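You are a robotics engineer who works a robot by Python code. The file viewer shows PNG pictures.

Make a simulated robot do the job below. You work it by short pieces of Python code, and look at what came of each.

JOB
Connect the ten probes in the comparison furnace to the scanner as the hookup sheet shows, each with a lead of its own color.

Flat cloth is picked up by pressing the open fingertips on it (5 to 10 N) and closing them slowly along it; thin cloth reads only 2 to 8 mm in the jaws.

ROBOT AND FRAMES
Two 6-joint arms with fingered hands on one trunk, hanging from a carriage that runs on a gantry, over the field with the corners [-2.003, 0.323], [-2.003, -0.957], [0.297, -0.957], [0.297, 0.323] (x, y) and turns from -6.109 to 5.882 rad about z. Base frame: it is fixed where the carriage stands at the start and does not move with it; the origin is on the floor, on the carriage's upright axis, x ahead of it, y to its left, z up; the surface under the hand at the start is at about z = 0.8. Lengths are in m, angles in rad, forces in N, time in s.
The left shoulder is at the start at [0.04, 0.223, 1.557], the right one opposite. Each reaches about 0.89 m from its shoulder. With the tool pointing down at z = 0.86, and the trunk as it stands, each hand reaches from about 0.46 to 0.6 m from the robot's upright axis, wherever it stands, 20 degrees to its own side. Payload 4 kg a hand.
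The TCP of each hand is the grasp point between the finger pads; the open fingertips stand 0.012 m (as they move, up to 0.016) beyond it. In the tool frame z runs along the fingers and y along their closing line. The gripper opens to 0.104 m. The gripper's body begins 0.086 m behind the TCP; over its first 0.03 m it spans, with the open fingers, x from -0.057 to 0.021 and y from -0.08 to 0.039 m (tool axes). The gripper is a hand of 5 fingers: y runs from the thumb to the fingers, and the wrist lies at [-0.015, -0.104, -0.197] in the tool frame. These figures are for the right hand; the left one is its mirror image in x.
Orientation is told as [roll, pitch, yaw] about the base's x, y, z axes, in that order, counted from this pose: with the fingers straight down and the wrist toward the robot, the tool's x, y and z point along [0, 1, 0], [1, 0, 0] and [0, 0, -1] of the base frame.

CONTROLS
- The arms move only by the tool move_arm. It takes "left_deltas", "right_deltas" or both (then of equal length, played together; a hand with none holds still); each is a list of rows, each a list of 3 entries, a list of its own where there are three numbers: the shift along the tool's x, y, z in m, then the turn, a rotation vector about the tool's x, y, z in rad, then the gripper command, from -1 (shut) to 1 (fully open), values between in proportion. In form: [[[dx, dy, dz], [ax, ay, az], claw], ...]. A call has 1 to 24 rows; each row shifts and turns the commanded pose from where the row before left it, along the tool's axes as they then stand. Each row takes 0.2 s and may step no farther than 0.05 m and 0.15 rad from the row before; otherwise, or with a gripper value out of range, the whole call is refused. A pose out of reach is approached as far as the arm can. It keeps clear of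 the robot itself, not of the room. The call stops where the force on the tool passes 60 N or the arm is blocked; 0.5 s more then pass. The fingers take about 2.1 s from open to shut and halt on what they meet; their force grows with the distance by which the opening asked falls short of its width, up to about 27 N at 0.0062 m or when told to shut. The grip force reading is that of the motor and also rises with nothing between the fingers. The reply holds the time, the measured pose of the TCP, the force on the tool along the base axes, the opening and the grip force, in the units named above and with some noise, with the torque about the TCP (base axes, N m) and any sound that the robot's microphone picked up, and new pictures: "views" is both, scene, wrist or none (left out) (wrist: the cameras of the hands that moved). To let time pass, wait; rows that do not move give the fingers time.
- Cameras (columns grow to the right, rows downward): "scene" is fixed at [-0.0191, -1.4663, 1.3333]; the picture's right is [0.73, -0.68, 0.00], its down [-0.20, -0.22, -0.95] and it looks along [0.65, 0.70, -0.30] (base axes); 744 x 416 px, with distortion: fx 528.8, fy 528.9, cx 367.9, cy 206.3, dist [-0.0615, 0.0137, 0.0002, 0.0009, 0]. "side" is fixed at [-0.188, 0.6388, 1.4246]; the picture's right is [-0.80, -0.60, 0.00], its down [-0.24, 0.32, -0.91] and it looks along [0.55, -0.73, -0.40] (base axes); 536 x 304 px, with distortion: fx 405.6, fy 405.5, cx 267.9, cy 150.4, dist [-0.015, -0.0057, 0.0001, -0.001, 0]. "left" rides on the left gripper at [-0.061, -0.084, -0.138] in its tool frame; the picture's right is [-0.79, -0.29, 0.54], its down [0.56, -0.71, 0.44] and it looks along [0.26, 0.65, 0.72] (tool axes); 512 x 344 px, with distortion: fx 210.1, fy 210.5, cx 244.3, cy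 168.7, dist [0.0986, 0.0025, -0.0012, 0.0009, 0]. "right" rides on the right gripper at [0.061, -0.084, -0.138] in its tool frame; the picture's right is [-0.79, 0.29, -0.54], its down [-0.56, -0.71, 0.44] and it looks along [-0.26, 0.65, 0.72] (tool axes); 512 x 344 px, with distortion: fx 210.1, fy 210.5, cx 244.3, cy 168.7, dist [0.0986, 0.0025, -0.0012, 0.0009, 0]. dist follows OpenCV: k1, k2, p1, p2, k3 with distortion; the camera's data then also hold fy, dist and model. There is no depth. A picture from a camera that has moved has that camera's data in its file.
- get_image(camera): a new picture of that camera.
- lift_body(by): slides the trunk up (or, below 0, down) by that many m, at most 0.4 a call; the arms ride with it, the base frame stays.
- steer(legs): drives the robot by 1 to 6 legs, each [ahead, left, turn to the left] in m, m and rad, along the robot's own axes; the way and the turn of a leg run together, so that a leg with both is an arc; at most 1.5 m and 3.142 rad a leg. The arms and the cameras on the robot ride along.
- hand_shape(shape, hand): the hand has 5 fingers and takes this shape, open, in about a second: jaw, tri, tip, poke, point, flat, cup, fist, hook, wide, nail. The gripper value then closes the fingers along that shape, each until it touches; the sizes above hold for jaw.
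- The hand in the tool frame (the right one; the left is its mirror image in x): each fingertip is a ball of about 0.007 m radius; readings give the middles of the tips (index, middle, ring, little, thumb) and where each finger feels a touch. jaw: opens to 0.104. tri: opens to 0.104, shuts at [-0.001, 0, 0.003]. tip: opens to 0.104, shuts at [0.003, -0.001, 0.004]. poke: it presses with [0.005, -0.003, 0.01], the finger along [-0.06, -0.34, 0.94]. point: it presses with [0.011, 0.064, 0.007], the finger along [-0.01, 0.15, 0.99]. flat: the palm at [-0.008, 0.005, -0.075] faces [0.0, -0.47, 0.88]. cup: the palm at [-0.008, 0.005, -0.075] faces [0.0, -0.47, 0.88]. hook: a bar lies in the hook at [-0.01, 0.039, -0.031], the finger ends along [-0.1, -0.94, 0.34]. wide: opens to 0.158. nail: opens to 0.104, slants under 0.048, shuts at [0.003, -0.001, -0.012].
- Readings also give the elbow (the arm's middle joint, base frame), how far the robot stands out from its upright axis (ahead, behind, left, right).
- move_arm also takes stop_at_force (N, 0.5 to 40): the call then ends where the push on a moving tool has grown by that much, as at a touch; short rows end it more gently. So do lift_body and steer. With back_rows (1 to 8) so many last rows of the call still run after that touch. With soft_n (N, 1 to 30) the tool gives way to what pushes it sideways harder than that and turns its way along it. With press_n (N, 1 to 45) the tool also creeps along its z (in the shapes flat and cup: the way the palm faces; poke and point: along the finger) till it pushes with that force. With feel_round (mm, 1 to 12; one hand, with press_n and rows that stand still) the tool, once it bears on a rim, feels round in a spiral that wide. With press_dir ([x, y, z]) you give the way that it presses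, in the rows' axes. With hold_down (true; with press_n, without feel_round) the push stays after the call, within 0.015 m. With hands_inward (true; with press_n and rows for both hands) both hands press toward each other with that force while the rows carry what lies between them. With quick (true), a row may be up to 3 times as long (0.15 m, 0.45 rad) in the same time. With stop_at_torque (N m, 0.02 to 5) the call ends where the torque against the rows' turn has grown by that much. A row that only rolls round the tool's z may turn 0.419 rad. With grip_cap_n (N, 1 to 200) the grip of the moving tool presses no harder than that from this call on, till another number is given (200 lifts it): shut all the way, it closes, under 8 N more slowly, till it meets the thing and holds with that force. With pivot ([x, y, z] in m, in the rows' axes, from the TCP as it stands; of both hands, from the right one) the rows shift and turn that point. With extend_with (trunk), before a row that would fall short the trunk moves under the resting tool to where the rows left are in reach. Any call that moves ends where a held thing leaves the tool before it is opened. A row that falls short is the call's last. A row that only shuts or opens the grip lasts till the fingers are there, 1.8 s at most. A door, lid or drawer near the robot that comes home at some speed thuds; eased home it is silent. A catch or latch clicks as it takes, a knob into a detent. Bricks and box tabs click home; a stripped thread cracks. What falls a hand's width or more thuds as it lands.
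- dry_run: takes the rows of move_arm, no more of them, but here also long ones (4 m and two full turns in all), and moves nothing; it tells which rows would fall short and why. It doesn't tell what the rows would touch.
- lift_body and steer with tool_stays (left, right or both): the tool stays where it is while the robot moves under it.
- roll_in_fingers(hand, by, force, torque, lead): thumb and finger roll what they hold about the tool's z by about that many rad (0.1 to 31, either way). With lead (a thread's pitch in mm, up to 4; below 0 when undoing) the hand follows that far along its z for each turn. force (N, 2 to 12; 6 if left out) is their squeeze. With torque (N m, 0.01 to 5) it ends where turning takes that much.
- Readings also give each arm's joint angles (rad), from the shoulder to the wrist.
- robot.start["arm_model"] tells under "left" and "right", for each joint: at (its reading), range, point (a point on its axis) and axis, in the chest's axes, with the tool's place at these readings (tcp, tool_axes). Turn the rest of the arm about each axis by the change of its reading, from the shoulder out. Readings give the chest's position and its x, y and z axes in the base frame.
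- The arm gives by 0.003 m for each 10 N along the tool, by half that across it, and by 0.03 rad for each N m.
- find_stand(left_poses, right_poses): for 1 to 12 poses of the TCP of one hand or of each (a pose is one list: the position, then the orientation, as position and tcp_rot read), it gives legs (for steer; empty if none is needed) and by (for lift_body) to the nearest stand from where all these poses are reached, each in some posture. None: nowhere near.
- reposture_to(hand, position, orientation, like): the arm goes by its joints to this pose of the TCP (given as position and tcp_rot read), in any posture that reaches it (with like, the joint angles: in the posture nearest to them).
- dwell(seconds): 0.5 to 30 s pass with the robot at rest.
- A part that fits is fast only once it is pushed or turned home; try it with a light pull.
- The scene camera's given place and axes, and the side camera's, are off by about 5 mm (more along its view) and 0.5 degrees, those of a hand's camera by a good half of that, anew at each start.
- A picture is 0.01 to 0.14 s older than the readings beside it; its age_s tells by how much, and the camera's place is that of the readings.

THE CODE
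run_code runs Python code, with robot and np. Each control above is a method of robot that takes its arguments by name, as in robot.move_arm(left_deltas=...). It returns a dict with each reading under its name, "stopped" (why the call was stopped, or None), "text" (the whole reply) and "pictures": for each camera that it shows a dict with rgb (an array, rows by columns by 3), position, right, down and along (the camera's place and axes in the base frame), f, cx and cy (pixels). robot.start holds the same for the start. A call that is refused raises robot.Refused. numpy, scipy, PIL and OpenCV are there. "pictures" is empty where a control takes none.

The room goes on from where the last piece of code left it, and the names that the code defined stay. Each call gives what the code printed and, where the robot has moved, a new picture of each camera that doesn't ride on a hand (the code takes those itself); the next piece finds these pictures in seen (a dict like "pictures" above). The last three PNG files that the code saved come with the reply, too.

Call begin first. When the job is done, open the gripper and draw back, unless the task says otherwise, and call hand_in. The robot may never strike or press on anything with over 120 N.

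Request:
begin()

```text
The code runs in /workdir/runs/start0.
time: 0.0
left_position: [0.6228, -0.0178, 0.9808]
left_tcp_rot: [0.002, 0.0, 0.0]
left_ft_force: [0.1, -0.9, -0.5]
left_ft_torque: [0.0, 0.01, -0.01]
left_grip_width: 0.1035
left_grip_force: 0.0
left_shape: jaw
left_fingertips: [[-0.0115, 0.0585, 0.0027], [0.0096, 0.0589, 0.0039], [0.0308, 0.0591, -0.0001], [0.0548, 0.0555, -0.0176], [-0.0002, -0.0591, 0.0023]]
left_joint angles: [0.613, -0.279, 0.0, 0.656, 2.684, 0.674, -2.784]
left_elbow: [0.2545, 0.1288, 1.3039]
right_position: [0.3841, -0.4599, 1.1332]
right_tcp_rot: [-0.001, 0.0, 0.001]
right_ft_force: [-0.3, -0.9, 0.3]
right_ft_torque: [-0.01, 0.0, 0.0]
right_grip_width: 0.1036
right_grip_force: 0.0
right_shape: jaw
right_fingertips: [[0.0116, 0.0584, 0.0037], [-0.0104, 0.0587, 0.0042], [-0.0315, 0.0589, 0.0007], [-0.0542, 0.0553, -0.0183], [-0.001, -0.0584, 0.0019]]
right_joint angles: [-0.686, 1.251, 0.0, 2.063, 0.405, -0.607, 0.904]
right_elbow: [-0.0021, -0.5502, 1.4561]
trunk travel left (down, up): [-0.73, 0.07]
robot x, y, heading: [0.0007, -0.0018, -0.0]
stands out: [0.698, 0.094, 0.292, 0.626]
chest position: [0.0003, 0.0012, 1.5569]
chest axes: [[1.0, 0.0, 0.0], [0.0, 1.0, 0.0], [0.0, 0.0, 1.0]]
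at 0 s; pictures: scene, side
```

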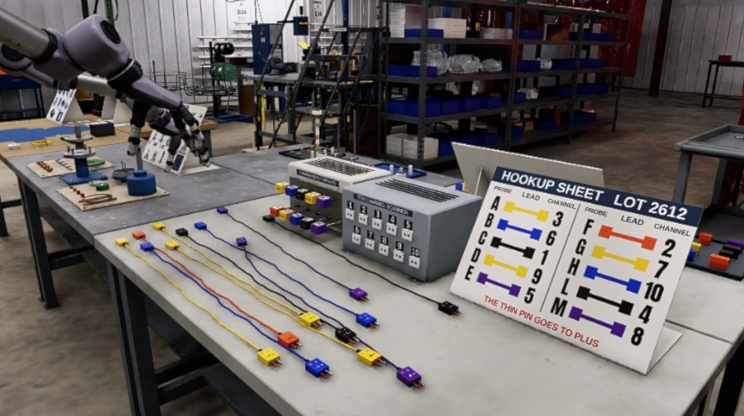

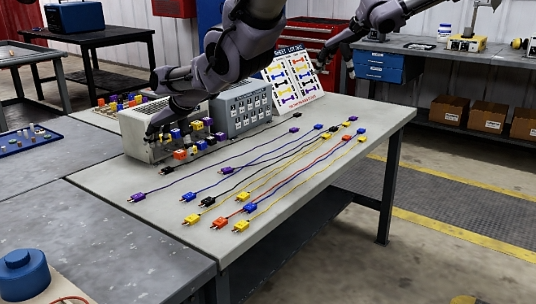

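```python
import cv2, json
from PIL import Image
print(robot.start.keys())
print(robot.start["arm_model"])
def save(img,name,s=2,crop=None):
    a=img['rgb'] if isinstance(img,dict) else img
    if crop: a=a[crop[1]:crop[3],crop[0]:crop[2]]
    a=cv2.resize(np.ascontiguousarray(a),None,fx=s,fy=s,interpolation=cv2.INTER_CUBIC)
    Image.fromarray(a).save(name)
r=robot.get_image(camera='scene'); print(r.keys()); print({k:v for k,v in r['pictures']['scene'].items() if k!='rgb'})
sc=r['pictures']['scene']
save(sc,'a.png',3,(230,130,744,416))
l=robot.get_image(camera='left')['pictures']['left']
rr=robot.get_image(camera='right')['pictures']['right']
save(l,'l.png');save(rr,'r.png')
print({k:v for k,v in l.items() if k!='rgb'})
```

```text
dict_keys(['stopped', 'text', 'time', 'left_position', 'left_tcp_rot', 'left_ft_force', 'left_ft_torque', 'left_grip_width', 'left_grip_force', 'left_shape', 'left_fingertips', 'left_joint angles', 'left_elbow', 'right_position', 'right_tcp_rot', 'right_ft_force', 'right_ft_torque', 'right_grip_width', 'right_grip_force', 'right_shape', 'right_fingertips', 'right_joint angles', 'right_elbow', 'trunk travel left (down, up)', 'robot x, y, heading', 'stands out', 'chest position', 'chest axes', 'pictures', 'arm_model'])
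{'left': {'at': [0.61348, -0.27925, 0.0, 0.65624, 2.68467, 0.67422, -2.78432], 'range': [[-1.15192, 2.96706], [-0.40143, 2.56563], [0.0, 0.0], [0.03491, 2.51327], [-2.86234, 2.86234], [-2.00713, 2.00713], [-3.00197, 3.00197]], 'point': [[0.04, 0.1524, 0.0], [0.04, 0.223, 0.0], [0.0971, 0.1945, -0.0811], [0.2552, 0.1282, -0.253], [0.3385, 0.1015, -0.3082], [0.5179, -0.003, -0.3784], [0.551, -0.003, -0.4223]], 'axis': [[0.0, -1.0, 0.0], [0.8177, 0.0, 0.5757], [0.0, 0.0, 0.0], [-0.1586, -0.9613, 0.2253], [-0.9374, 0.2183, 0.2714], [0.2792, 0.9368, 0.2107], [-0.6022, -0.0001, 0.7984]], 'slides': [False, False, False, False, False, False, False], 'tcp': [0.6224, -0.018, -0.5756], 'tool_axes': [[0.0, 1.0, 0.0001], [1.0, 0.0, 0.0005], [0.0005, 0.0001, -1.0]]}, 'right': {'at': [-0.68574, 1.25175, 0.0, 2.06315, 0.40579, -0.60737, 0.90373], 'range': [[-1.15192, 2.96706], [-0.40143, 2.56563], [0.0, 0.0], [0.03491, 2.51327], [-2.86234, 2.86234], [-2.00713, 2.00713], [-3.00197, 3.00197]], 'point': [[0.04, -0.1523, 0.0], [0.04, -0.223, 0.0], [0.0195, -0.321, -0.025], [-0.0049, -0.5498, -0.1027], [0.0775, -0.5307, -0.162], [0.2798, -0.4751, -0.2256], [0.3129, -0.4751, -0.2695]], 'axis': [[0.0, -1.0, 0.0], [-0.7739, 0.0, 0.6333], [0.0, 0.0, 0.0], [0.6013, -0.3137, 0.7349], [0.7759, 0.4489, -0.4433], [0.6278, -0.6185, 0.4726], [0.6017, 0.0005, -0.7987]], 'slides': [False, False, False, False, False, False, False], 'tcp': [0.3842, -0.46, -0.4228], 'tool_axes': [[-0.0005, 1.0, 0.0003], [1.0, 0.0005, -0.0001], [-0.0001, 0.0003, -1.0]]}}
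dict_keys(['stopped', 'text', 'taken', 'pictures'])
{'position': array([-0.0191, -1.4663,  1.3333]), 'right': array([ 0.7295, -0.684 ,  0.    ]), 'down': array([-0.2045, -0.2181, -0.9543]), 'along': array([ 0.6527,  0.6961, -0.2989]), 'f': 528.8, 'cx': 367.9, 'cy': 206.3, 'fy': 528.9, 'dist': array([-0.0615,  0.0137,  0.0002,  0.0009,  0.    ]), 'model': 'radial', 'age_s': 0.033}
{'position': array([ 0.5382, -0.0782,  1.1175]), 'right': array([-0.2888, -0.7884, -0.543 ]), 'down': array([-0.7059,  0.5585, -0.4356]), 'along': array([ 0.6468,  0.2575, -0.7178]), 'f': 210.1, 'cx': 244.3, 'cy': 168.7, 'fy': 210.5, 'dist': array([ 0.0986,  0.0025, -0.0012,  0.0009,  0.    ]), 'model': 'radial', 'age_s': 0.022}
at 0 s; pictures: a.png, l.png, r.png
```

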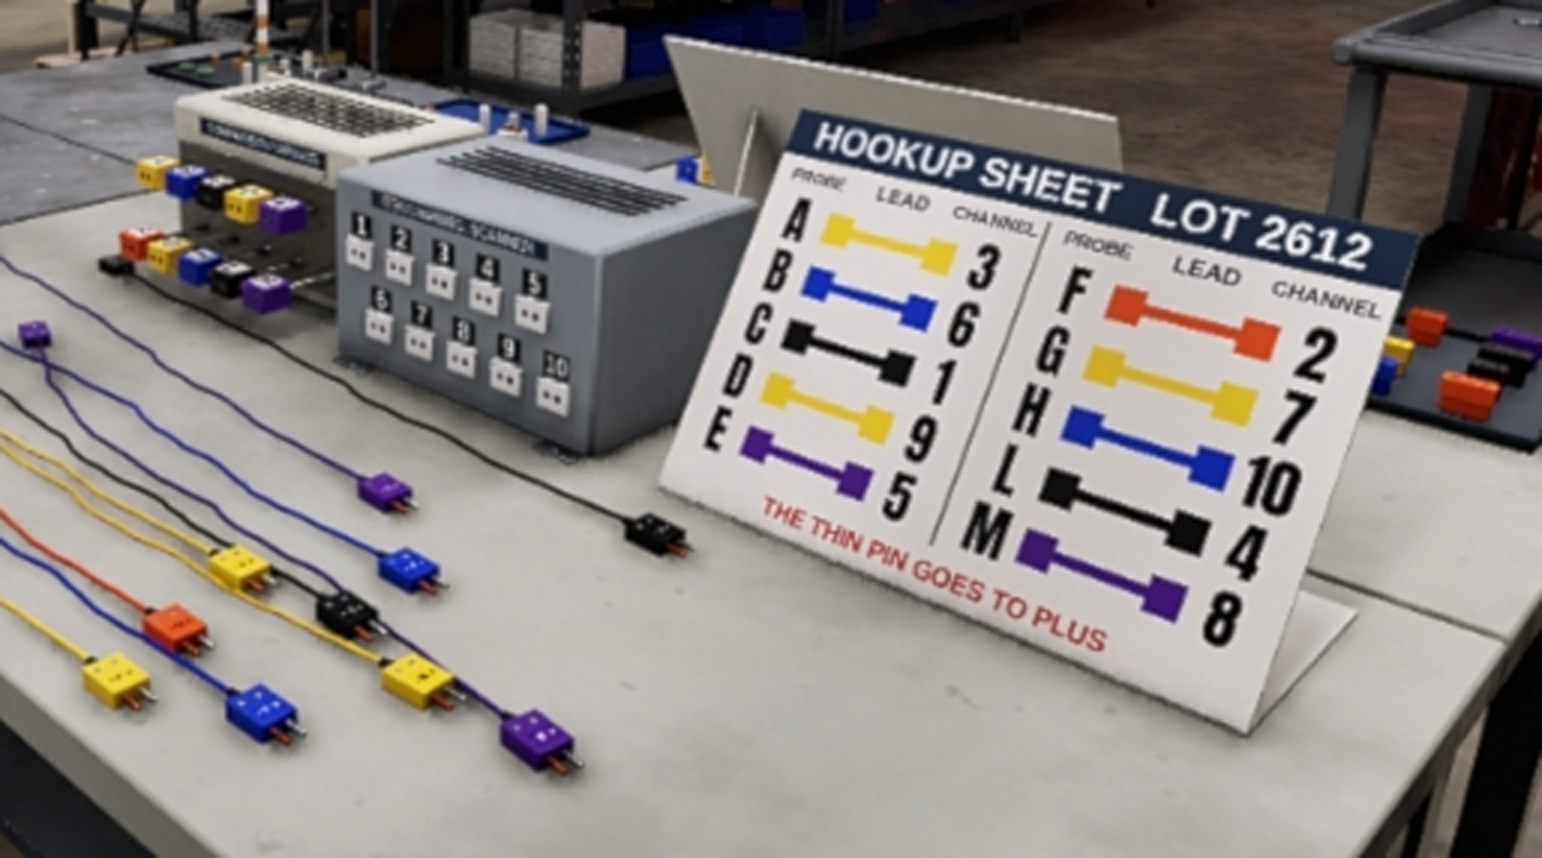

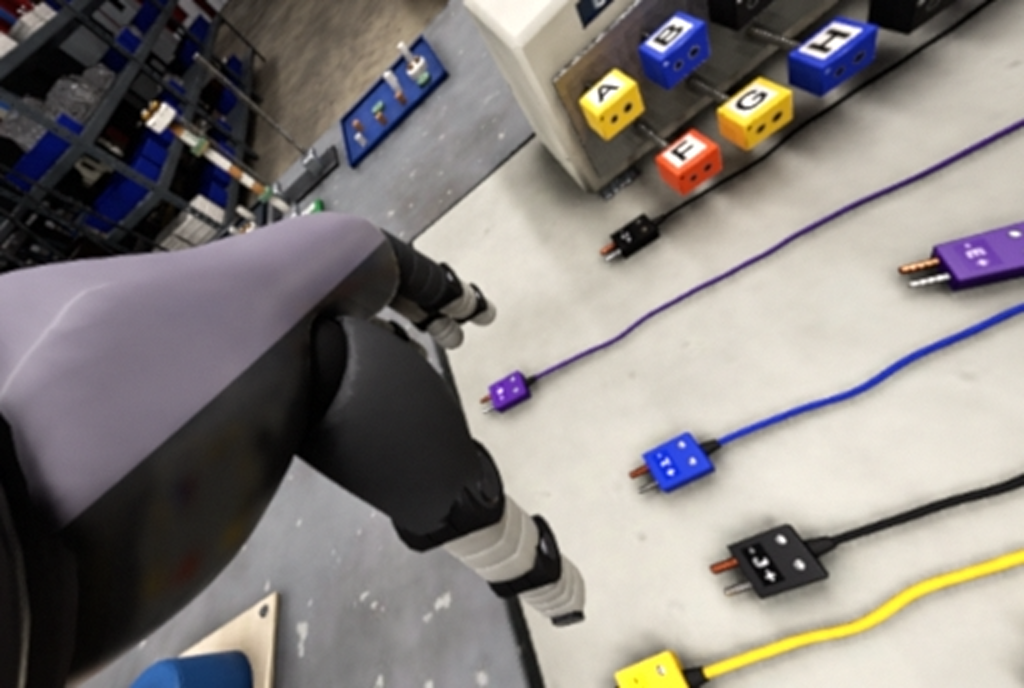

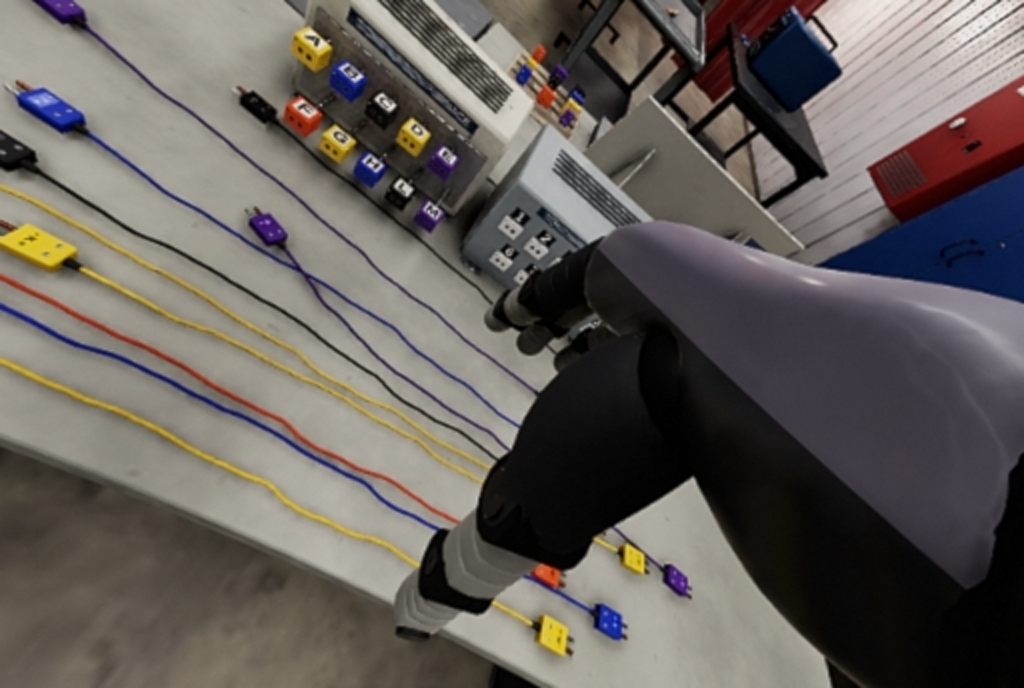

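```python
import time
from scipy.spatial.transform import Rotation as Rot
from scipy.optimize import least_squares
lib = r'''
import numpy as np, cv2, time, datetime, pickle
from PIL import Image
from scipy.spatial.transform import Rotation as Rot
from scipy.optimize import least_squares
R0=np.array([[0,1,0],[1,0,0],[0,0,-1.]]).T
def rpy2R(rpy): return Rot.from_euler('xyz',rpy).as_matrix()@R0
def R2rpy(R): return Rot.from_matrix(R@R0.T).as_euler('xyz')
def Kof(p): return np.array([[p['f'],0,p['cx']],[0,p['fy'],p['cy']],[0,0,1.]])
def camR(p):
    M=np.array([p['right'],p['down'],p['along']],float)
    u,s,vt=np.linalg.svd(M); return u@vt
def proj(p,X):
    X=np.atleast_2d(np.array(X,float)); Xc=(X-p['position'])@camR(p).T
    x=Xc[:,0]/Xc[:,2]; y=Xc[:,1]/Xc[:,2]; k1,k2,p1,p2,k3=p['dist']; r2=x*x+y*y
    g=1+k1*r2+k2*r2*r2+k3*r2**3
    xd=x*g+2*p1*x*y+p2*(r2+2*x*x); yd=y*g+p1*(r2+2*y*y)+2*p2*x*y
    return np.stack([p['f']*xd+p['cx'],p['fy']*yd+p['cy']],1)
def ray(p,uv):
    xd=(uv[0]-p['cx'])/p['f']; yd=(uv[1]-p['cy'])/p['fy']; k1,k2,p1,p2,k3=p['dist']; x,y=xd,yd
    for _ in range(60):
        r2=x*x+y*y; g=1+k1*r2+k2*r2*r2+k3*r2**3
        x=0.5*x+0.5*(xd-2*p1*x*y-p2*(r2+2*x*x))/g; y=0.5*y+0.5*(yd-p1*(r2+2*y*y)-2*p2*x*y)/g
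    d=camR(p).T@np.array([x,y,1.]); return d/np.linalg.norm(d)
def onplane(p,uv,P0,n):
    d=ray(p,uv); o=np.array(p['position'],float); n=np.array(n,float)
    return o+d*((np.array(P0)-o)@n)/(d@n)
def onz(p,uv,z): return onplane(p,uv,[0,0,z],[0,0,1])
def tri(obs):
    A=np.zeros((3,3));b=np.zeros(3)
    for p,uv in obs:
        d=ray(p,uv);M=np.eye(3)-np.outer(d,d);A+=M;b+=M@p['position']
    X=np.linalg.solve(A,b)
    return X,[np.round(proj(p,X)[0]-uv,1).tolist() for p,uv in obs]
def save(img,name,s=2,crop=None):
    a=img['rgb'] if isinstance(img,dict) else img
    if crop: a=a[max(crop[1],0):crop[3],max(crop[0],0):crop[2]]
    a=cv2.resize(np.ascontiguousarray(a),None,fx=s,fy=s,interpolation=cv2.INTER_CUBIC)
    Image.fromarray(a).save(name)
def warp(p,O,U,V,ur,vr,res):
    us=np.arange(ur[0],ur[1],res); vs=np.arange(vr[0],vr[1],res)
    uu,vv=np.meshgrid(us,vs)
    X=np.array(O,float)+uu.reshape(-1,1)*np.array(U,float)+vv.reshape(-1,1)*np.array(V,float)
    uv=proj(p,X); uv[((X-p['position'])@np.array(p['along']))<0.01]=-50
    uv=np.clip(uv,-100,2000).astype(np.float32)
    return cv2.remap(p['rgb'],uv[:,0].reshape(uu.shape),uv[:,1].reshape(uu.shape),cv2.INTER_CUBIC)
def topview(p,z,xr,yr,res=0.001,grid=0.05):
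    # picture: up=+x, right=-y
    a=warp(p,[xr[1],yr[1],z],[0,-1,0],[-1,0,0],(0,yr[1]-yr[0]),(0,xr[1]-xr[0]),res).copy()
    if grid:
        for x in np.arange(np.ceil(xr[0]/grid)*grid,xr[1],grid):
            v=int(round((xr[1]-x)/res)); cv2.line(a,(0,v),(10,v),(255,0,0),1); cv2.putText(a,'%.2f'%x,(12,v+4),0,0.4,(255,0,0),1)
            for y in np.arange(np.ceil(yr[0]/grid)*grid,yr[1],grid):
                cv2.drawMarker(a,(int(round((yr[1]-y)/res)),v),(0,160,0),cv2.MARKER_CROSS,5,1)
        for y in np.arange(np.ceil(yr[0]/grid)*grid,yr[1],grid):
            u=int(round((yr[1]-y)/res)); cv2.putText(a,'%.2f'%y,(u-16,14),0,0.4,(255,0,0),1)
    return a
np.set_printoptions(precision=4,suppress=True,linewidth=160)
'''
open('lib.py','w').write(lib); exec(lib)
sd=robot.get_image(camera='side')['pictures']['side']
l0,r0=l,rr
for n,a,b in [('A',(608,94),(314,40)),('B',(668,35),(346,74)),('F',(684,150),(303,108)),('G',(750,98),(341,137)),('H',(828,42),(372,162)),('blk',(637,234),(259,105)),('blue',(678,461),(50,106))]:
    print(n,tri([(l,np.array(a)/2-.25),(rr,np.array(b)/2-.25)]))
Image.fromarray(topview(sc,0.805,(0.3,1.1),(-1.1,0.3))).save('a.png')
Image.fromarray(topview(sd,0.805,(0.3,1.1),(-1.1,0.3))).save('b.png')
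Image.fromarray(topview(rr,0.805,(0.3,1.1),(-1.1,0.3))).save('c.png')
```

```text
A (array([ 0.8488, -0.1644,  0.9191]), [[-0.9, -1.6], [-0.5, 0.9]])
B (array([ 0.8456, -0.2112,  0.92  ]), [[0.7, 1.3], [0.4, -0.7]])
F (array([ 0.8081, -0.1879,  0.8626]), [[0.1, 0.3], [0.1, -0.1]])
G (array([ 0.8136, -0.2392,  0.8597]), [[-0.0, -0.0], [-0.0, 0.0]])
H (array([ 0.8115, -0.287 ,  0.86  ]), [[-0.2, -0.6], [-0.2, 0.2]])
blk (array([ 0.8093, -0.1349,  0.8171]), [[-0.2, -0.6], [-0.3, 0.3]])
blue (array([ 0.6254, -0.0575,  0.818 ]), [[0.1, 1.3], [1.2, -0.0]])
at 0 s; pictures: a.png, b.png, c.png
```

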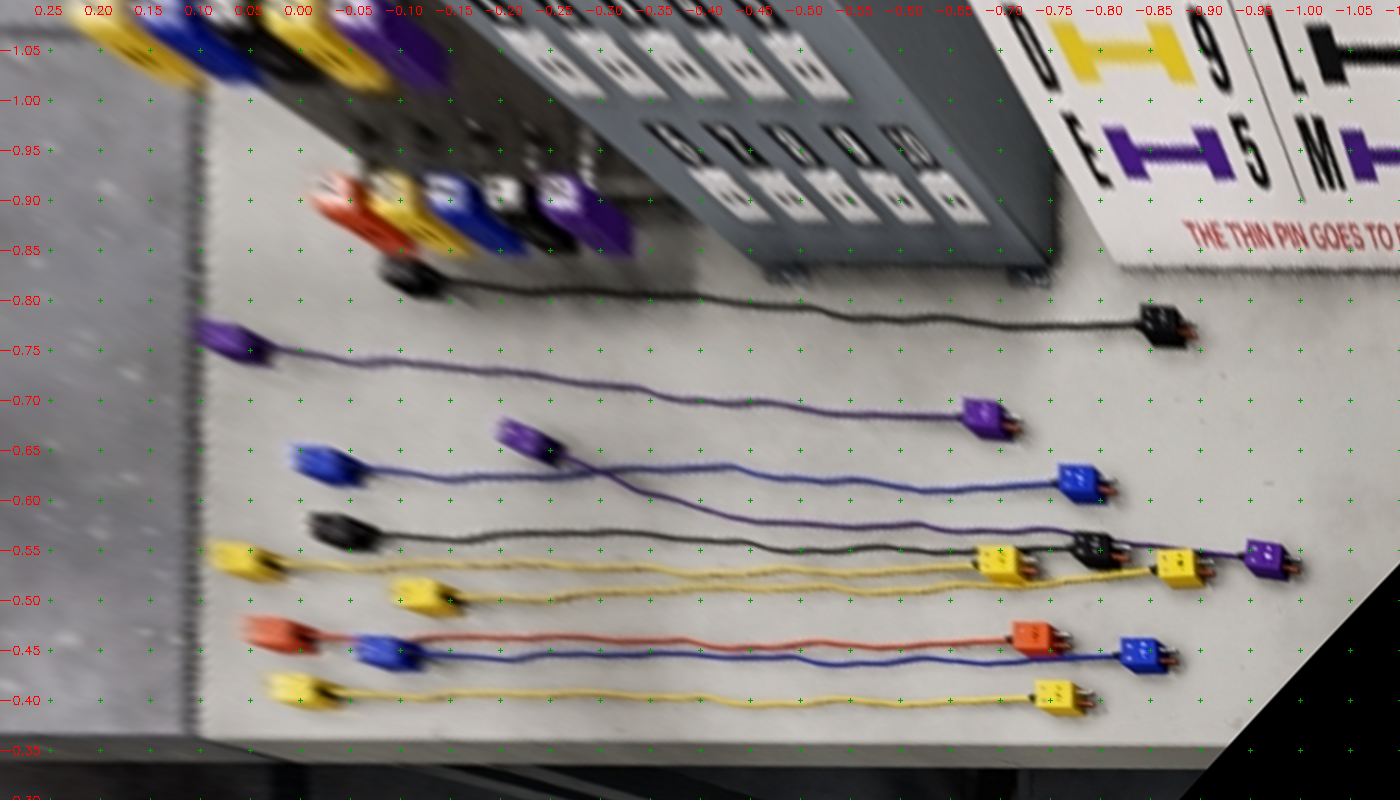

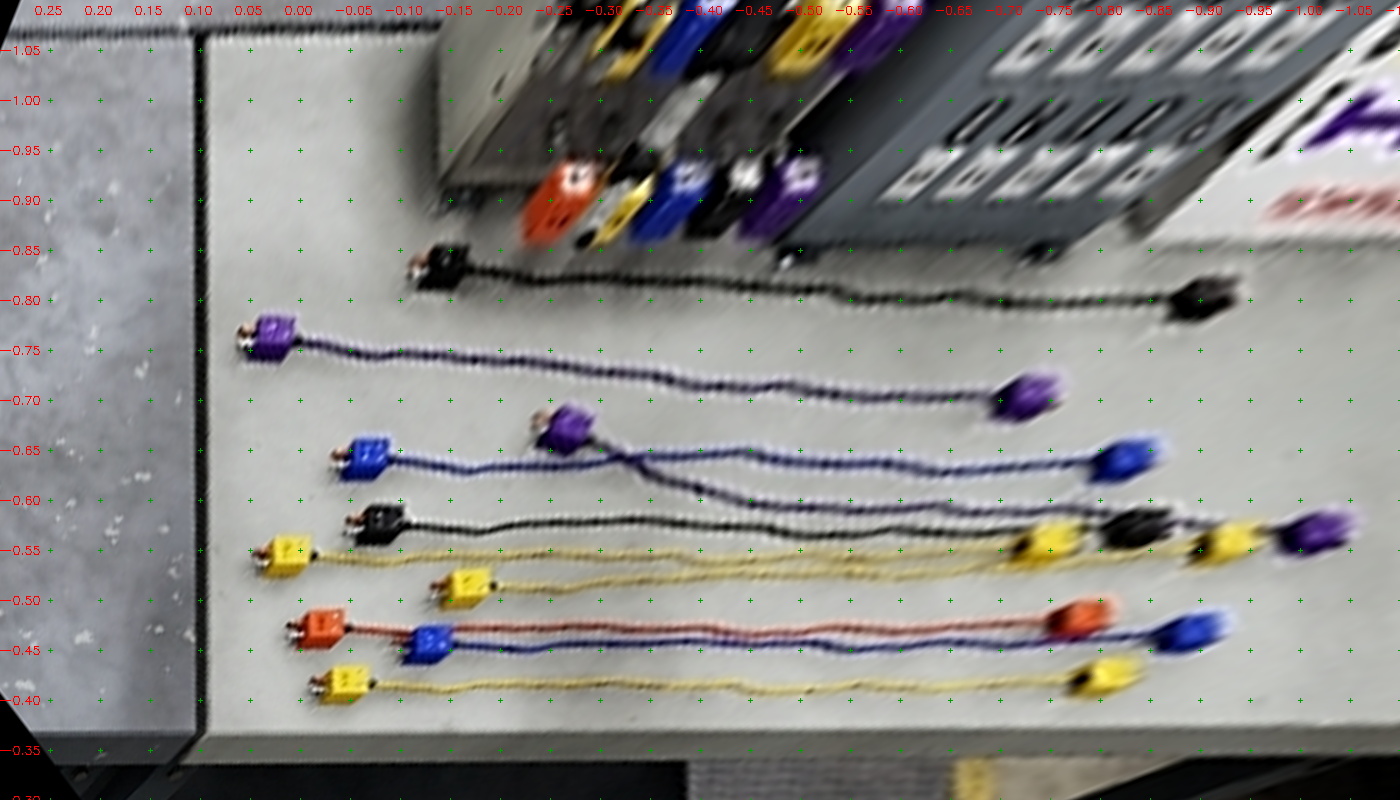

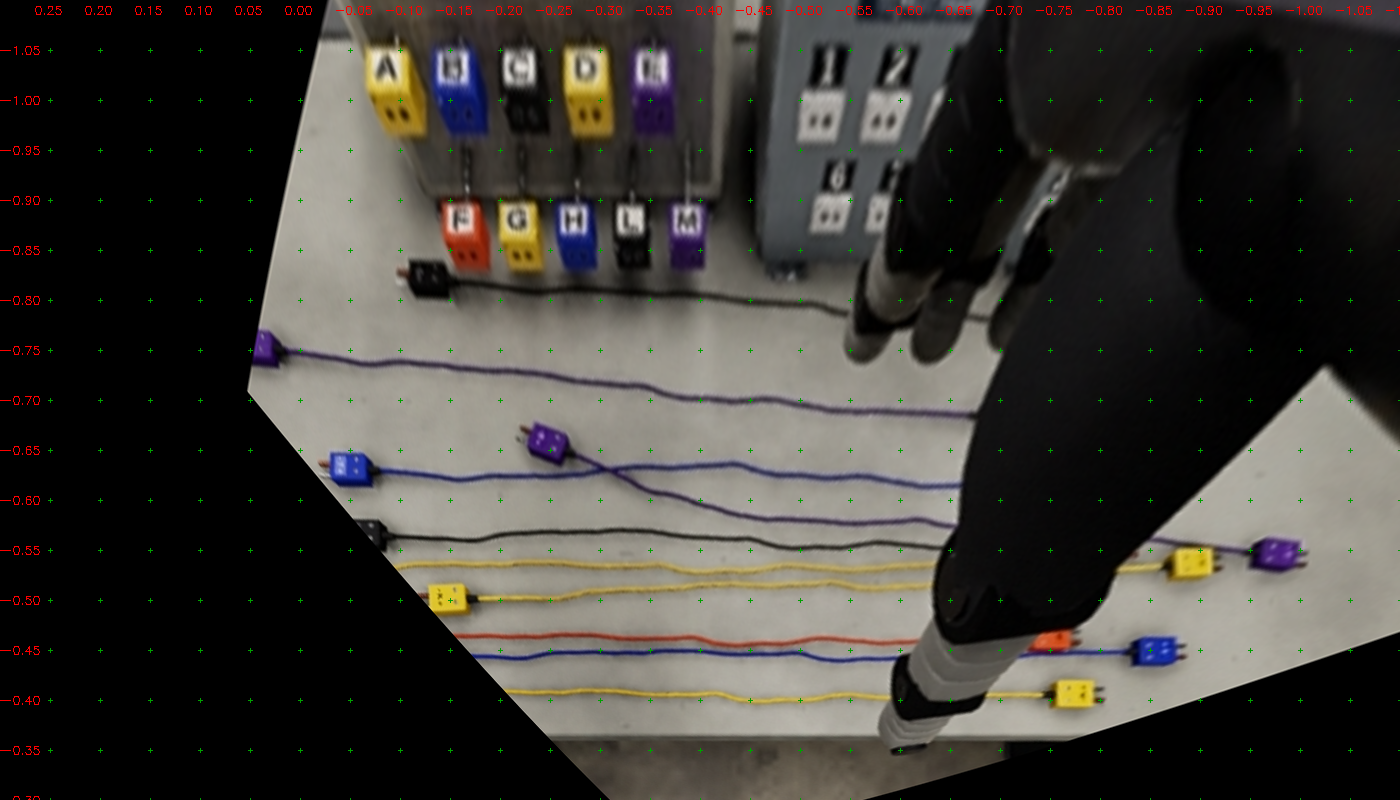

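```python
lib2 = r'''
AM=robot.start['arm_model']
ST={'r':robot.start}
GRIP={'left':1.0,'right':1.0}
def upd(r):
    ST['r']=r
    if r.get('stopped'): print('STOPPED:',r['stopped'])
    return r
def pose(h,r=None):
    r=r or ST['r']; return np.array(r[h+'_position'],float),rpy2R(r[h+'_tcp_rot'])
def fk(h,q,full=False):
    m=AM[h]; R=np.eye(3); t=np.zeros(3); pts=[];axs=[]
    for i in range(7):
        a=np.array(m['axis'][i]); p=np.array(m['point'][i])
        pts.append(R@p+t); axs.append(R@a)
        if i==2: continue
        Ri=Rot.from_rotvec(a/np.linalg.norm(a)*(q[i]-m['at'][i])).as_matrix()
        t=t+R@(p-Ri@p); R=R@Ri
    P=R@np.array(m['tcp'])+t; Rt=R@np.array(m['tool_axes']).T
    return (P,Rt,np.array(pts),np.array(axs)) if full else (P,Rt)
def Rz(a): return Rot.from_rotvec([0,0,a]).as_matrix()
def Ry(a): return Rot.from_rotvec([0,a,0]).as_matrix()
def Rx(a): return Rot.from_rotvec([a,0,0]).as_matrix()
def rv(R): return Rot.from_matrix(R).as_rotvec()
IDX=[0,1,3,4,5,6]
def ik(h,P,R,q0,base,it=60):
    # base=(x,y,heading,chest z)
    Rb=Rz(base[2]); Pc=Rb.T@(np.array(P)-np.array([base[0],base[1],base[3]])); Rc=Rb.T@R
    q=np.array(q0,float); rg=np.array(AM[h]['range'])
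    for k in range(it):
        p,r,pts,axs=fk(h,q,True)
        e=np.r_[Pc-p,0.3*rv(Rc@r.T)]
        if np.linalg.norm(e)<2e-4: break
        J=np.array([np.r_[np.cross(axs[i],p-pts[i]),0.3*axs[i]] for i in IDX]).T
        dq=J.T@np.linalg.solve(J@J.T+1e-4*np.eye(6),e)
        m=np.abs(dq).max()
        if m>0.4: dq*=0.4/m
        q[IDX]+=dq; q=np.clip(q,rg[:,0],rg[:,1])
    return q,np.linalg.norm(e)
def margin(h,q):
    rg=np.array(AM[h]['range']); return np.minimum(q-rg[:,0],rg[:,1]-q)[IDX].min()
def ikall(h,P,R,base,n=20,seed=0):
    rs=np.random.RandomState(seed); rg=np.array(AM[h]['range']); out=[]
    for k in range(n):
        q,e=ik(h,P,R,rg[:,0]+rs.rand(7)*(rg[:,1]-rg[:,0]),base)
        if e<1e-3 and not any(np.abs(q-o).max()<0.05 for o in out): out.append(q)
    return out
def curbase(r=None):
    r=r or ST['r']; b=r['robot x, y, heading']; return np.array([b[0],b[1],b[2],r['chest position'][2]])
def curq(h): return np.array(ST['r'][h+'_joint angles'])
def cam(c): return robot.get_image(camera=c)['pictures'][c]
def show(h=None):
    r=ST['r']
    for k in ([h] if h else ['left','right']):
        print(k,'P',r[k+'_position'],'rpy',r[k+'_tcp_rot'],'F',r[k+'_ft_force'],'w',r[k+'_grip_width'],'gf',r[k+'_grip_force'],'q',r[k+'_joint angles'])
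    print('base',curbase(),'t',r['time'])
'''
open('lib2.py','w').write(lib2); exec(lib2)
t0=time.time()
for s in ['tri','tip','nail']:
    r=upd(robot.hand_shape(shape=s,hand='right')); print(s,r['right_fingertips'],r['right_grip_width'])
    for g in [-0.4,-1]:
        r=upd(robot.move_arm(right_deltas=[[[0,0,0],[0,0,0],g]]*2)); print(' ',g,r['right_fingertips'],r['right_grip_width'],r['right_grip_force'])
        if g==-0.4: save(cam('right'),s+'.png')
print(r['text']); print(time.time()-t0)
```

```text
tri [[0.0116, 0.0584, 0.0037], [-0.0104, 0.0587, 0.0042], [-0.0258, -0.0075, -0.0503], [-0.042, -0.0112, -0.0544], [-0.001, -0.0584, 0.0019]] 0.104
  -0.4 [[0.0082, 0.0227, 0.0038], [-0.0099, 0.023, 0.0045], [-0.0262, -0.008, -0.0555], [-0.0421, -0.0099, -0.062], [0.0003, -0.0235, 0.0032]] 0.0291 0.0
  -1 [[0.0055, 0.0037, 0.0044], [-0.0102, 0.0013, 0.0017], [-0.0251, -0.0067, -0.0584], [-0.0418, -0.0088, -0.0634], [-0.0002, -0.0033, 0.0018]] 0.0 26.9
tip [[0.0097, 0.0515, 0.0049], [-0.0105, -0.0045, -0.046], [-0.0261, -0.007, -0.0558], [-0.0416, -0.0098, -0.0628], [-0.0004, -0.0538, 0.0023]] 0.0981
  -0.4 [[0.007, 0.0211, 0.0041], [-0.0102, -0.0045, -0.0465], [-0.0261, -0.007, -0.0558], [-0.0423, -0.0101, -0.0605], [0.0002, -0.0229, 0.0024]] 0.0293 0.1
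  -1 [[0.0061, 0.0033, 0.0043], [-0.0102, -0.0045, -0.0465], [-0.0264, -0.0078, -0.0557], [-0.0421, -0.0102, -0.0614], [-0.0004, -0.0064, 0.0034]] 0.0002 27.5
nail [[0.0102, 0.0553, 0.0035], [-0.0096, -0.0038, -0.0468], [-0.0264, -0.0078, -0.0557], [-0.0421, -0.0102, -0.0614], [-0.0002, -0.0511, 0.0036]] 0.0945
  -0.4 [[0.0071, 0.0213, -0.0111], [-0.0098, -0.0045, -0.0473], [-0.0264, -0.0078, -0.0557], [-0.0421, -0.0102, -0.0614], [0.0002, -0.0232, -0.0133]] 0.0297 0.1
  -1 [[0.0063, 0.0001, -0.0134], [-0.01, -0.0027, -0.05], [-0.0264, -0.0074, -0.0575], [-0.0423, -0.0094, -0.0641], [-0.0011, -0.0051, -0.0133]] 0.0 26.9
time: 14.9
left_position: [0.6228, -0.0177, 0.9808]
left_tcp_rot: [0.002, 0.0, 0.0]
left_ft_force: [-0.5, 0.2, 0.1]
left_mean force: [0.13, -0.06, 0.03]
left_ft_torque: [0.0, 0.0, -0.01]
left_grip_width: 0.1035
left_grip_force: 0.1
left_shape: jaw
left_fingertips: [[-0.0115, 0.0585, 0.0027], [0.0096, 0.0589, 0.0039], [0.0308, 0.0591, -0.0001], [0.0548, 0.0555, -0.0176], [-0.0002, -0.0591, 0.0023]]
left_joint angles: [0.613, -0.279, 0.0, 0.656, 2.684, 0.674, -2.784]
left_elbow: [0.2545, 0.1288, 1.3039]
right_position: [0.3841, -0.4599, 1.1332]
right_tcp_rot: [-0.001, 0.0, 0.001]
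right_ft_force: [-0.7, -0.1, 0.1]
right_mean force: [-0.01, -0.06, -0.02]
right_ft_torque: [-0.01, -0.01, 0.0]
right_grip_width: 0.0
right_grip_force: 26.9
right_shape: nail
right_fingertips: [[0.0063, 0.0001, -0.0134], [-0.01, -0.0027, -0.05], [-0.0264, -0.0074, -0.0575], [-0.0423, -0.0094, -0.0641], [-0.0011, -0.0051, -0.0133]]
right_joint angles: [-0.686, 1.251, 0.0, 2.063, 0.405, -0.607, 0.904]
right_elbow: [-0.0021, -0.5502, 1.4561]
right joints allow a turn about the tool's z of: [1.745, 0.0]
trunk travel left (down, up): [-0.73, 0.07]
robot x, y, heading: [0.0007, -0.0018, -0.0]
stands out: [0.698, 0.094, 0.292, 0.626]
chest position: [0.0003, 0.0012, 1.5569]
chest axes: [[1.0, 0.0, 0.0], [0.0, 1.0, 0.0], [0.0, 0.0, 1.0]]
14.905140399932861
at 15 s; pictures: scene, side, tri.png, tip.png, nail.png
```

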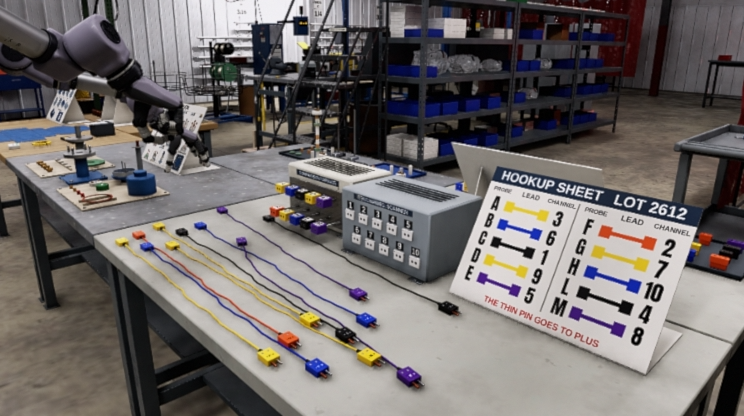

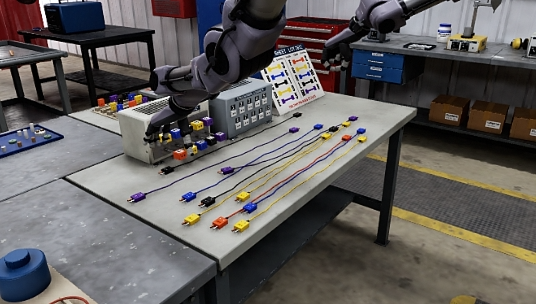

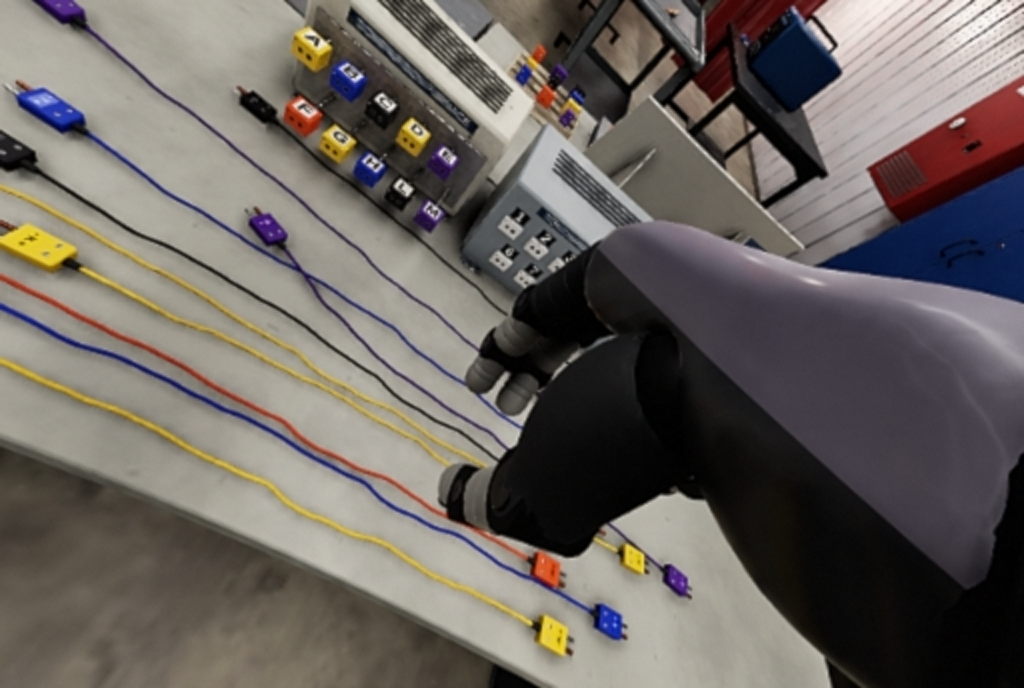

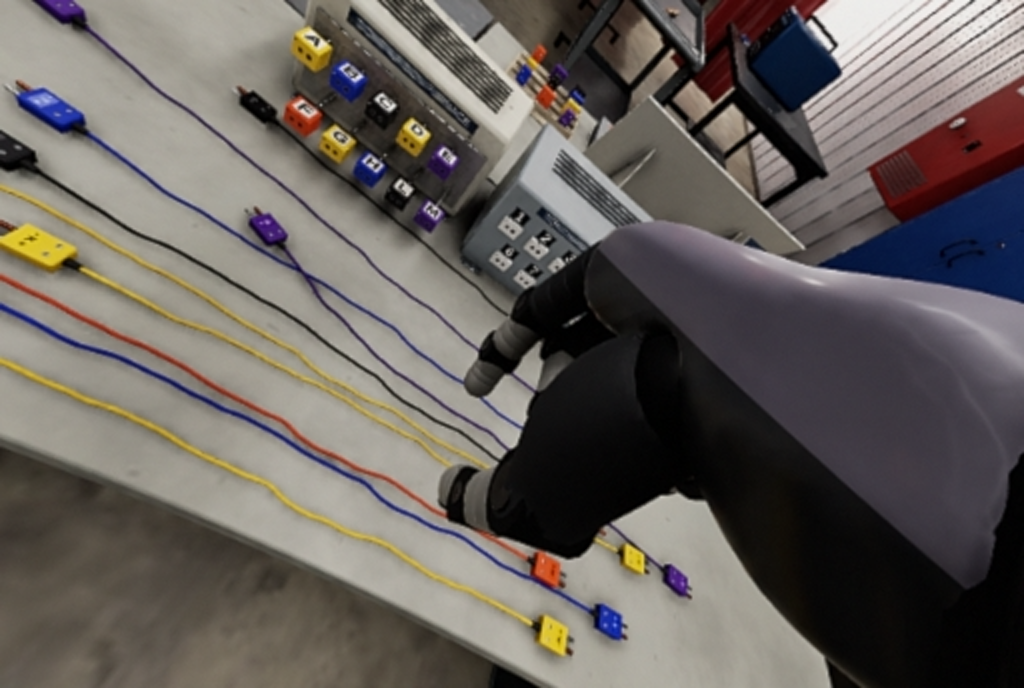

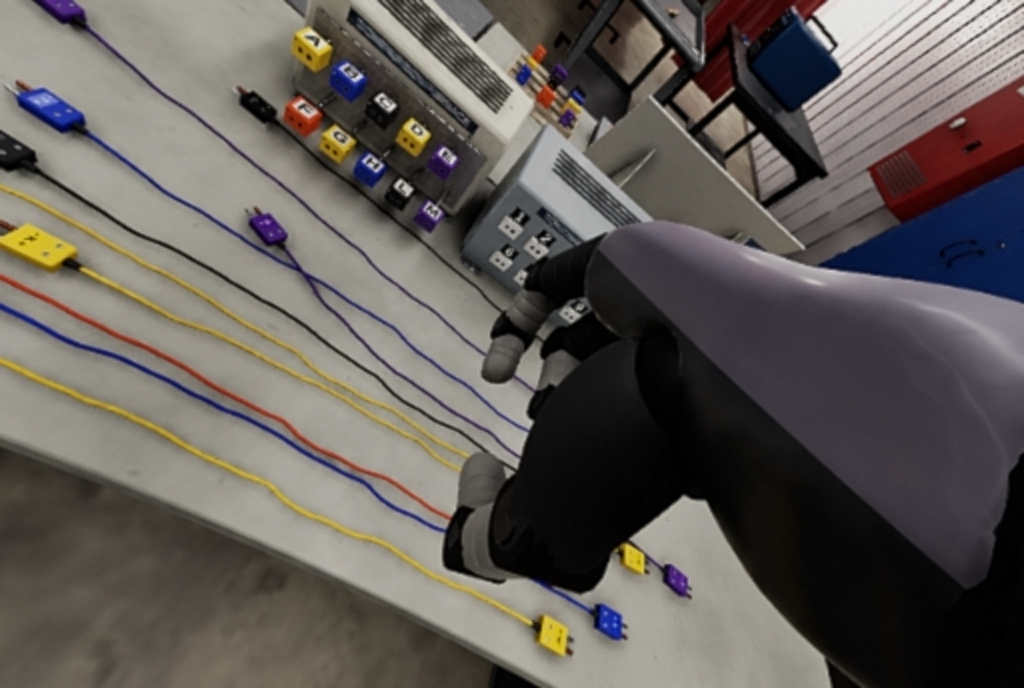

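```python
lib3 = r'''
def Rtool(h,yaw,tilt,pitch=0,roll=0):
    # plug frame: X pins, Z up ; index side toward the pins ; hand leans back by tilt
    Rp=Rz(yaw)@Ry(-pitch)@Rx(roll); X,Y,Z=Rp.T
    z=-np.cos(tilt)*Z+np.sin(tilt)*X; x=np.cos(tilt)*X+np.sin(tilt)*Z
    if h=='left': x=-x
    return np.array([x,np.cross(z,x),z]).T
def interp(P0,Ra,P1,Rb,step=0.03,rstep=0.1,nmin=1):
    w=rv(Ra.T@Rb); n=int(max(nmin,np.ceil(np.linalg.norm(P1-P0)/step),np.ceil(np.linalg.norm(w)/rstep)))
    return [(P0+(P1-P0)*k/n,Ra@Rot.from_rotvec(w*k/n).as_matrix()) for k in range(1,n+1)]
def mkrows(P,R,path,g):
    rows=[]
    for (p,r) in path:
        rows.append([(R.T@(p-P)).tolist(),rv(R.T@r).tolist(),float(g)]); P,R=p,r
    return rows
def simpath(h,path,q=None,base=None):
    q=curq(h) if q is None else q; base=curbase() if base is None else base
    mm=9;me=0;mj=0
    for p,r in path:
        q2,e=ik(h,p,r,q,base); mj=max(mj,np.abs(q2-q).max()); q=q2; me=max(me,e); mm=min(mm,margin(h,q))
    return q,me,mm,mj
def go(h,wps,step=0.03,rstep=0.1,g=None,check=True,**kw):
    if g is not None: GRIP[h]=g
    if isinstance(wps,tuple): wps=[wps]
    P,R=pose(h); path=[]; p0,r0=P,R
    for p,r in wps:
        p=p0 if p is None else np.array(p,float); r=r0 if r is None else r
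        path+=interp(p0,r0,p,r,step,rstep); p0,r0=p,r
    rows=mkrows(P,R,path,GRIP[h])
    if check:
        q,me,mm,mj=simpath(h,path)
        if me>0.006 or mj>0.7: raise Exception('path check failed err %.3f margin %.2f jump %.2f q %s'%(me,mm,mj,q))
    for i in range(0,len(rows),24):
        r=upd(robot.move_arm(**{h+'_deltas':rows[i:i+24]},**kw))
        if r['stopped']: break
    Pn,Rn=pose(h); e=np.linalg.norm(Pn-p0); er=np.linalg.norm(rv(Rn.T@r0))
    if (e>0.004 or er>0.03) and not r['stopped']: print('go: off by',Pn-p0,er); print(r['text'][:300])
    return r
def grip(h,g,n=2,**kw):
    GRIP[h]=g; return upd(robot.move_arm(**{h+'_deltas':[[[0,0,0],[0,0,0],float(g)]]*n},**kw))
def w2g(w): return 2*w/0.104-1
def drive(x,y,hd,**kw):
    b=curbase(); d=Rz(b[2]).T@np.array([x-b[0],y-b[1],0]); a=hd-b[2]
    if abs(a)>1e-3:
        # arc leg: chord = M(a)@leg
        M=np.array([[np.sin(a),-(1-np.cos(a))],[1-np.cos(a),np.sin(a)]])/a; d[:2]=np.linalg.solve(M,d[:2])
    return upd(robot.steer(legs=[[float(d[0]),float(d[1]),float(a)]],**kw))
'''
open('lib3.py','w').write(lib3); exec(lib3)
r=upd(robot.hand_shape(shape='tri',hand='right')); r=upd(robot.hand_shape(shape='tri',hand='left'))
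th=np.radians(15)
t0=time.time()
for name,h,base in [('R hd0','right',(0.25,0.0,0,1.45)),('R hd-45','right',(0.25,0.2,-0.785,1.45)),('R hd0 b','right',(0.25,0.15,0,1.40))]:
    print(name)
    for P,yaw in [((0.45,-0.05,0.812),np.pi/2),((0.6,-0.05,0.812),np.pi/2),((0.75,0.03,0.812),np.pi/2),((0.77,-0.2,0.85),0),((0.8,-0.36,0.91),0)]:
        S=ikall(h,P,Rtool(h,yaw,th),base,14)
        print(' ',P,round(yaw,2),[np.round(q[IDX],2).tolist() for q in S])
print(time.time()-t0)
```

```text
R hd0
  (0.45, -0.05, 0.812) 1.57 [[-0.72, -0.17, 1.65, -2.62, 0.35, 2.63]]
  (0.6, -0.05, 0.812) 1.57 []
  (0.75, 0.03, 0.812) 1.57 []
  (0.77, -0.2, 0.85) 0 [[0.29, -0.3, 0.85, -1.06, -1.19, 2.17]]
  (0.8, -0.36, 0.91) 0 [[0.32, -0.03, 1.1, -0.72, -1.26, 1.84]]
R hd-45
  (0.45, -0.05, 0.812) 1.57 [[-0.21, -0.32, 1.59, 0.36, -1.14, -0.92], [-0.2, -0.05, 1.37, -2.44, 0.97, 2.08]]
  (0.6, -0.05, 0.812) 1.57 [[0.17, -0.23, 0.92, -2.61, 0.83, 2.14]]
  (0.75, 0.03, 0.812) 1.57 []
  (0.77, -0.2, 0.85) 0 []
  (0.8, -0.36, 0.91) 0 []
R hd0 b
  (0.45, -0.05, 0.812) 1.57 [[-0.79, -0.07, 2.08, 0.33, -0.66, -0.17]]
  (0.6, -0.05, 0.812) 1.57 [[-0.38, -0.06, 1.87, 0.23, -0.86, -0.05]]
  (0.75, 0.03, 0.812) 1.57 [[0.06, -0.24, 1.43, 0.02, -0.84, 0.02]]
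  (0.77, -0.2, 0.85) 0 [[0.23, -0.05, 1.2, -0.74, -1.26, 1.84]]
  (0.8, -0.36, 0.91) 0 [[0.35, 0.27, 1.17, -0.39, -1.27, 1.67]]
5.524990081787109
at 18 s; pictures: scene, side
```

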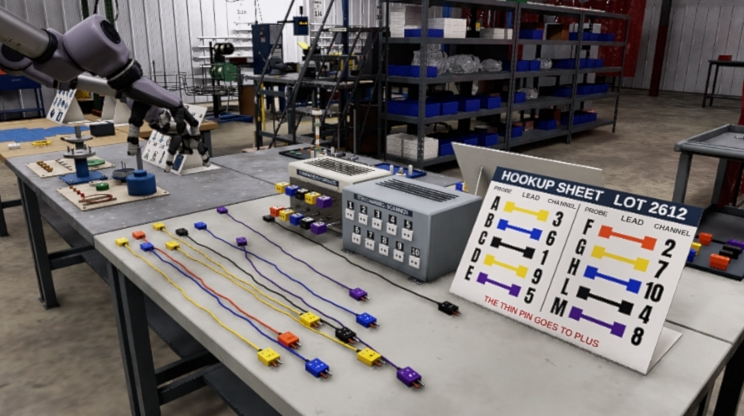

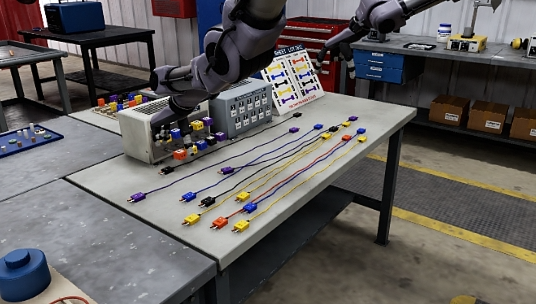

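```python
for uv,top in [((82,180),(76,125)),((141,192),(138,148)),((165,168),(165,130)),((318,160),(316,108))]:
    P=onz(sc,uv,0.8); print(P, onplane(sc,top,P,[0.65,0.7,0]))
b=curbase()
for P in [(0.30,-0.42,1.30),(0.35,-0.40,1.30),(0.32,-0.45,1.33),(0.36,-0.42,1.36)]:
  for pit in [0,-0.5]:
    R=Ry(pit)@R0
    print(P,pit,[np.round(q,2).tolist() for q in ikall('right',P,R,b,8)],[np.round(q,2).tolist() for q in ikall('left',(P[0],-P[1],P[2]),R,b,8)])
```

```text
[0.5365 0.8416 0.8   ] [0.5446 0.8341 1.026 ]
[0.6483 0.4872 0.8   ] [0.6555 0.4806 0.9669]
[0.8767 0.8085 0.8   ] [0.8905 0.7957 0.9696]
[1.4714 0.4655 0.8   ] [1.4694 0.4673 1.0422]
(0.3, -0.42, 1.3) 0 [] []
(0.3, -0.42, 1.3) -0.5 [] []
(0.35, -0.4, 1.3) 0 [] []
(0.35, -0.4, 1.3) -0.5 [] []
(0.32, -0.45, 1.33) 0 [] []
(0.32, -0.45, 1.33) -0.5 [] []
(0.36, -0.42, 1.36) 0 [] []
(0.36, -0.42, 1.36) -0.5 [] []
at 18 s; pictures: none, as the robot has not moved
```

```python
for q in [[-0.686,1.251,0,2.063,0.405,-0.607,0.904],[-0.3,1.2,0,2.3,0,-0.3,0.5],[0.0,1.0,0,2.3,0,-0.3,0.3],[-0.3,0.6,0,2.3,0,-0.3,0.3],[-0.5,0.4,0,2.3,0,-0.3,0.3],[-0.6,0.5,0,2.3,0,-0.5,0.3]]:
    p,R,pts,ax=fk('right',q,True); print(q,p,R2rpy(R),'elbow',pts[3],'wrist',pts[5])
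    ql=np.array(q)*[1,1,1,1,-1,1,-1]; p,R=fk('left',ql); print('   left',p,R2rpy(R))
```

```text
[-0.686, 1.251, 0, 2.063, 0.405, -0.607, 0.904] [ 0.3841 -0.46   -0.423 ] [ 0.0006 -0.0002  0.0002] elbow [-0.0051 -0.5497 -0.1029] wrist [ 0.2796 -0.4751 -0.2258]
   left [ 0.4679  0.4973 -0.284 ] [ 1.7406  1.0829 -0.9396]
[-0.3, 1.2, 0, 2.3, 0, -0.3, 0.5] [ 0.5083 -0.3194 -0.1476] [-0.7714 -0.6098  0.9975] elbow [ 0.0321 -0.5438 -0.1281] wrist [ 0.3082 -0.3956 -0.0829]
   left [ 0.5221  0.3438 -0.1238] [ 1.4965  0.1094 -1.3337]
[0.0, 1.0, 0, 2.3, 0, -0.3, 0.3] [ 0.5333 -0.324  -0.0199] [-1.2046 -0.7877  1.2392] elbow [ 0.0703 -0.5126 -0.1859] wrist [ 0.3208 -0.3922 -0.0343]
   left [ 0.5371  0.342  -0.0067] [ 1.6202 -0.3167 -1.3269]
[-0.3, 0.6, 0, 2.3, 0, -0.3, 0.3] [ 0.4942 -0.3083 -0.2009] [-0.4657 -0.9338  0.6052] elbow [-0.015  -0.4174 -0.2803] wrist [ 0.2794 -0.3655 -0.1761]
   left [ 0.4994  0.33   -0.1971] [ 1.1527 -0.5815 -1.0578]
[-0.5, 0.4, 0, 2.3, 0, -0.3, 0.3] [ 0.4377 -0.2952 -0.301 ] [-0.0741 -0.8238  0.2231] elbow [-0.0854 -0.3571 -0.2927] wrist [ 0.227  -0.3433 -0.2433]
   left [ 0.4414  0.3175 -0.3021] [ 0.8259 -0.6095 -0.7949]
[-0.6, 0.5, 0, 2.3, 0, -0.5, 0.3] [ 0.3955 -0.323  -0.3694] [-0.1523 -0.5208  0.2501] elbow [-0.1055 -0.388  -0.2664] wrist [ 0.2089 -0.355  -0.2503]
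   left [ 0.3987  0.3454 -0.3685] [ 0.7169 -0.3161 -0.7233]
at 18 s; pictures: none, as the robot has not moved
```

```python
M=np.diag([1,-1,1.]); Mt=np.diag([-1,1,1.])
for q in [[-0.686,1.251,0,2.063,0.405,-0.607,0.904],[-0.3,0.8,0,2.3,0,-0.5,0.5],[0.23,-0.05,0,1.2,-0.74,-1.26,1.84]]:
    p,R=fk('right',q); print(p,R2rpy(R),[np.round(s,2).tolist() for s in ikall('left',M@p,M@R@Mt,(0,0,0,0),16)])
```

```text
[ 0.3841 -0.46   -0.423 ] [ 0.0006 -0.0002  0.0002] [[-0.69, 1.25, 0.0, 2.06, 0.4, -0.61, 0.91], [-0.62, 1.54, 0.0, 1.81, -2.22, 0.39, -2.48]]
[ 0.4977 -0.3417 -0.2149] [-0.361  -0.7499  0.4541] [[-0.3, 0.8, 0.0, 2.3, -0.0, -0.5, 0.5], [-0.33, 1.57, 0.0, 2.36, 2.83, 0.65, -1.63]]
[ 0.5225 -0.3516 -0.5474] [ 0.2676 -0.0014 -1.5707] [[0.23, -0.05, 0.0, 1.2, -0.74, -1.26, 1.84], [0.21, 0.18, 0.0, 1.46, 2.67, 1.42, -1.49]]
at 18 s; pictures: none, as the robot has not moved
```

```python
QPARK=[-0.3,0.8,0,2.3,0,-0.5,0.5]
def parkpose(h):
    b=curbase(); p,R=fk(h,QPARK); return Rz(b[2])@p+np.array([b[0],b[1],b[3]]),Rz(b[2])@R
def repost(h,P,R,like):
    return upd(robot.reposture_to(hand=h,position=[float(v) for v in P],orientation=[float(v) for v in R2rpy(R)],like=[float(v) for v in like]))
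GRIP['right']=0.0;GRIP['left']=0.0
go('left',((0.60,0.05,1.15),None))
P,R=parkpose('left'); r=repost('left',P,R,QPARK); show()
P,R=parkpose('right'); go('right',(P,R)); show()
```

```text
Traceback (most recent call last):
  File "code8", line 8, in <module>
    go('left',((0.60,0.05,1.15),None))
    ~~^^^^^^^^^^^^^^^^^^^^^^^^^^^^^^^^
Exception: path check failed err 0.039 margin 0.00 jump 0.23 q [ 0.3975 -0.2489  0.      1.5495  2.8623  1.3002 -3.002 ]
at 18 s; pictures: none, as the robot has not moved
```

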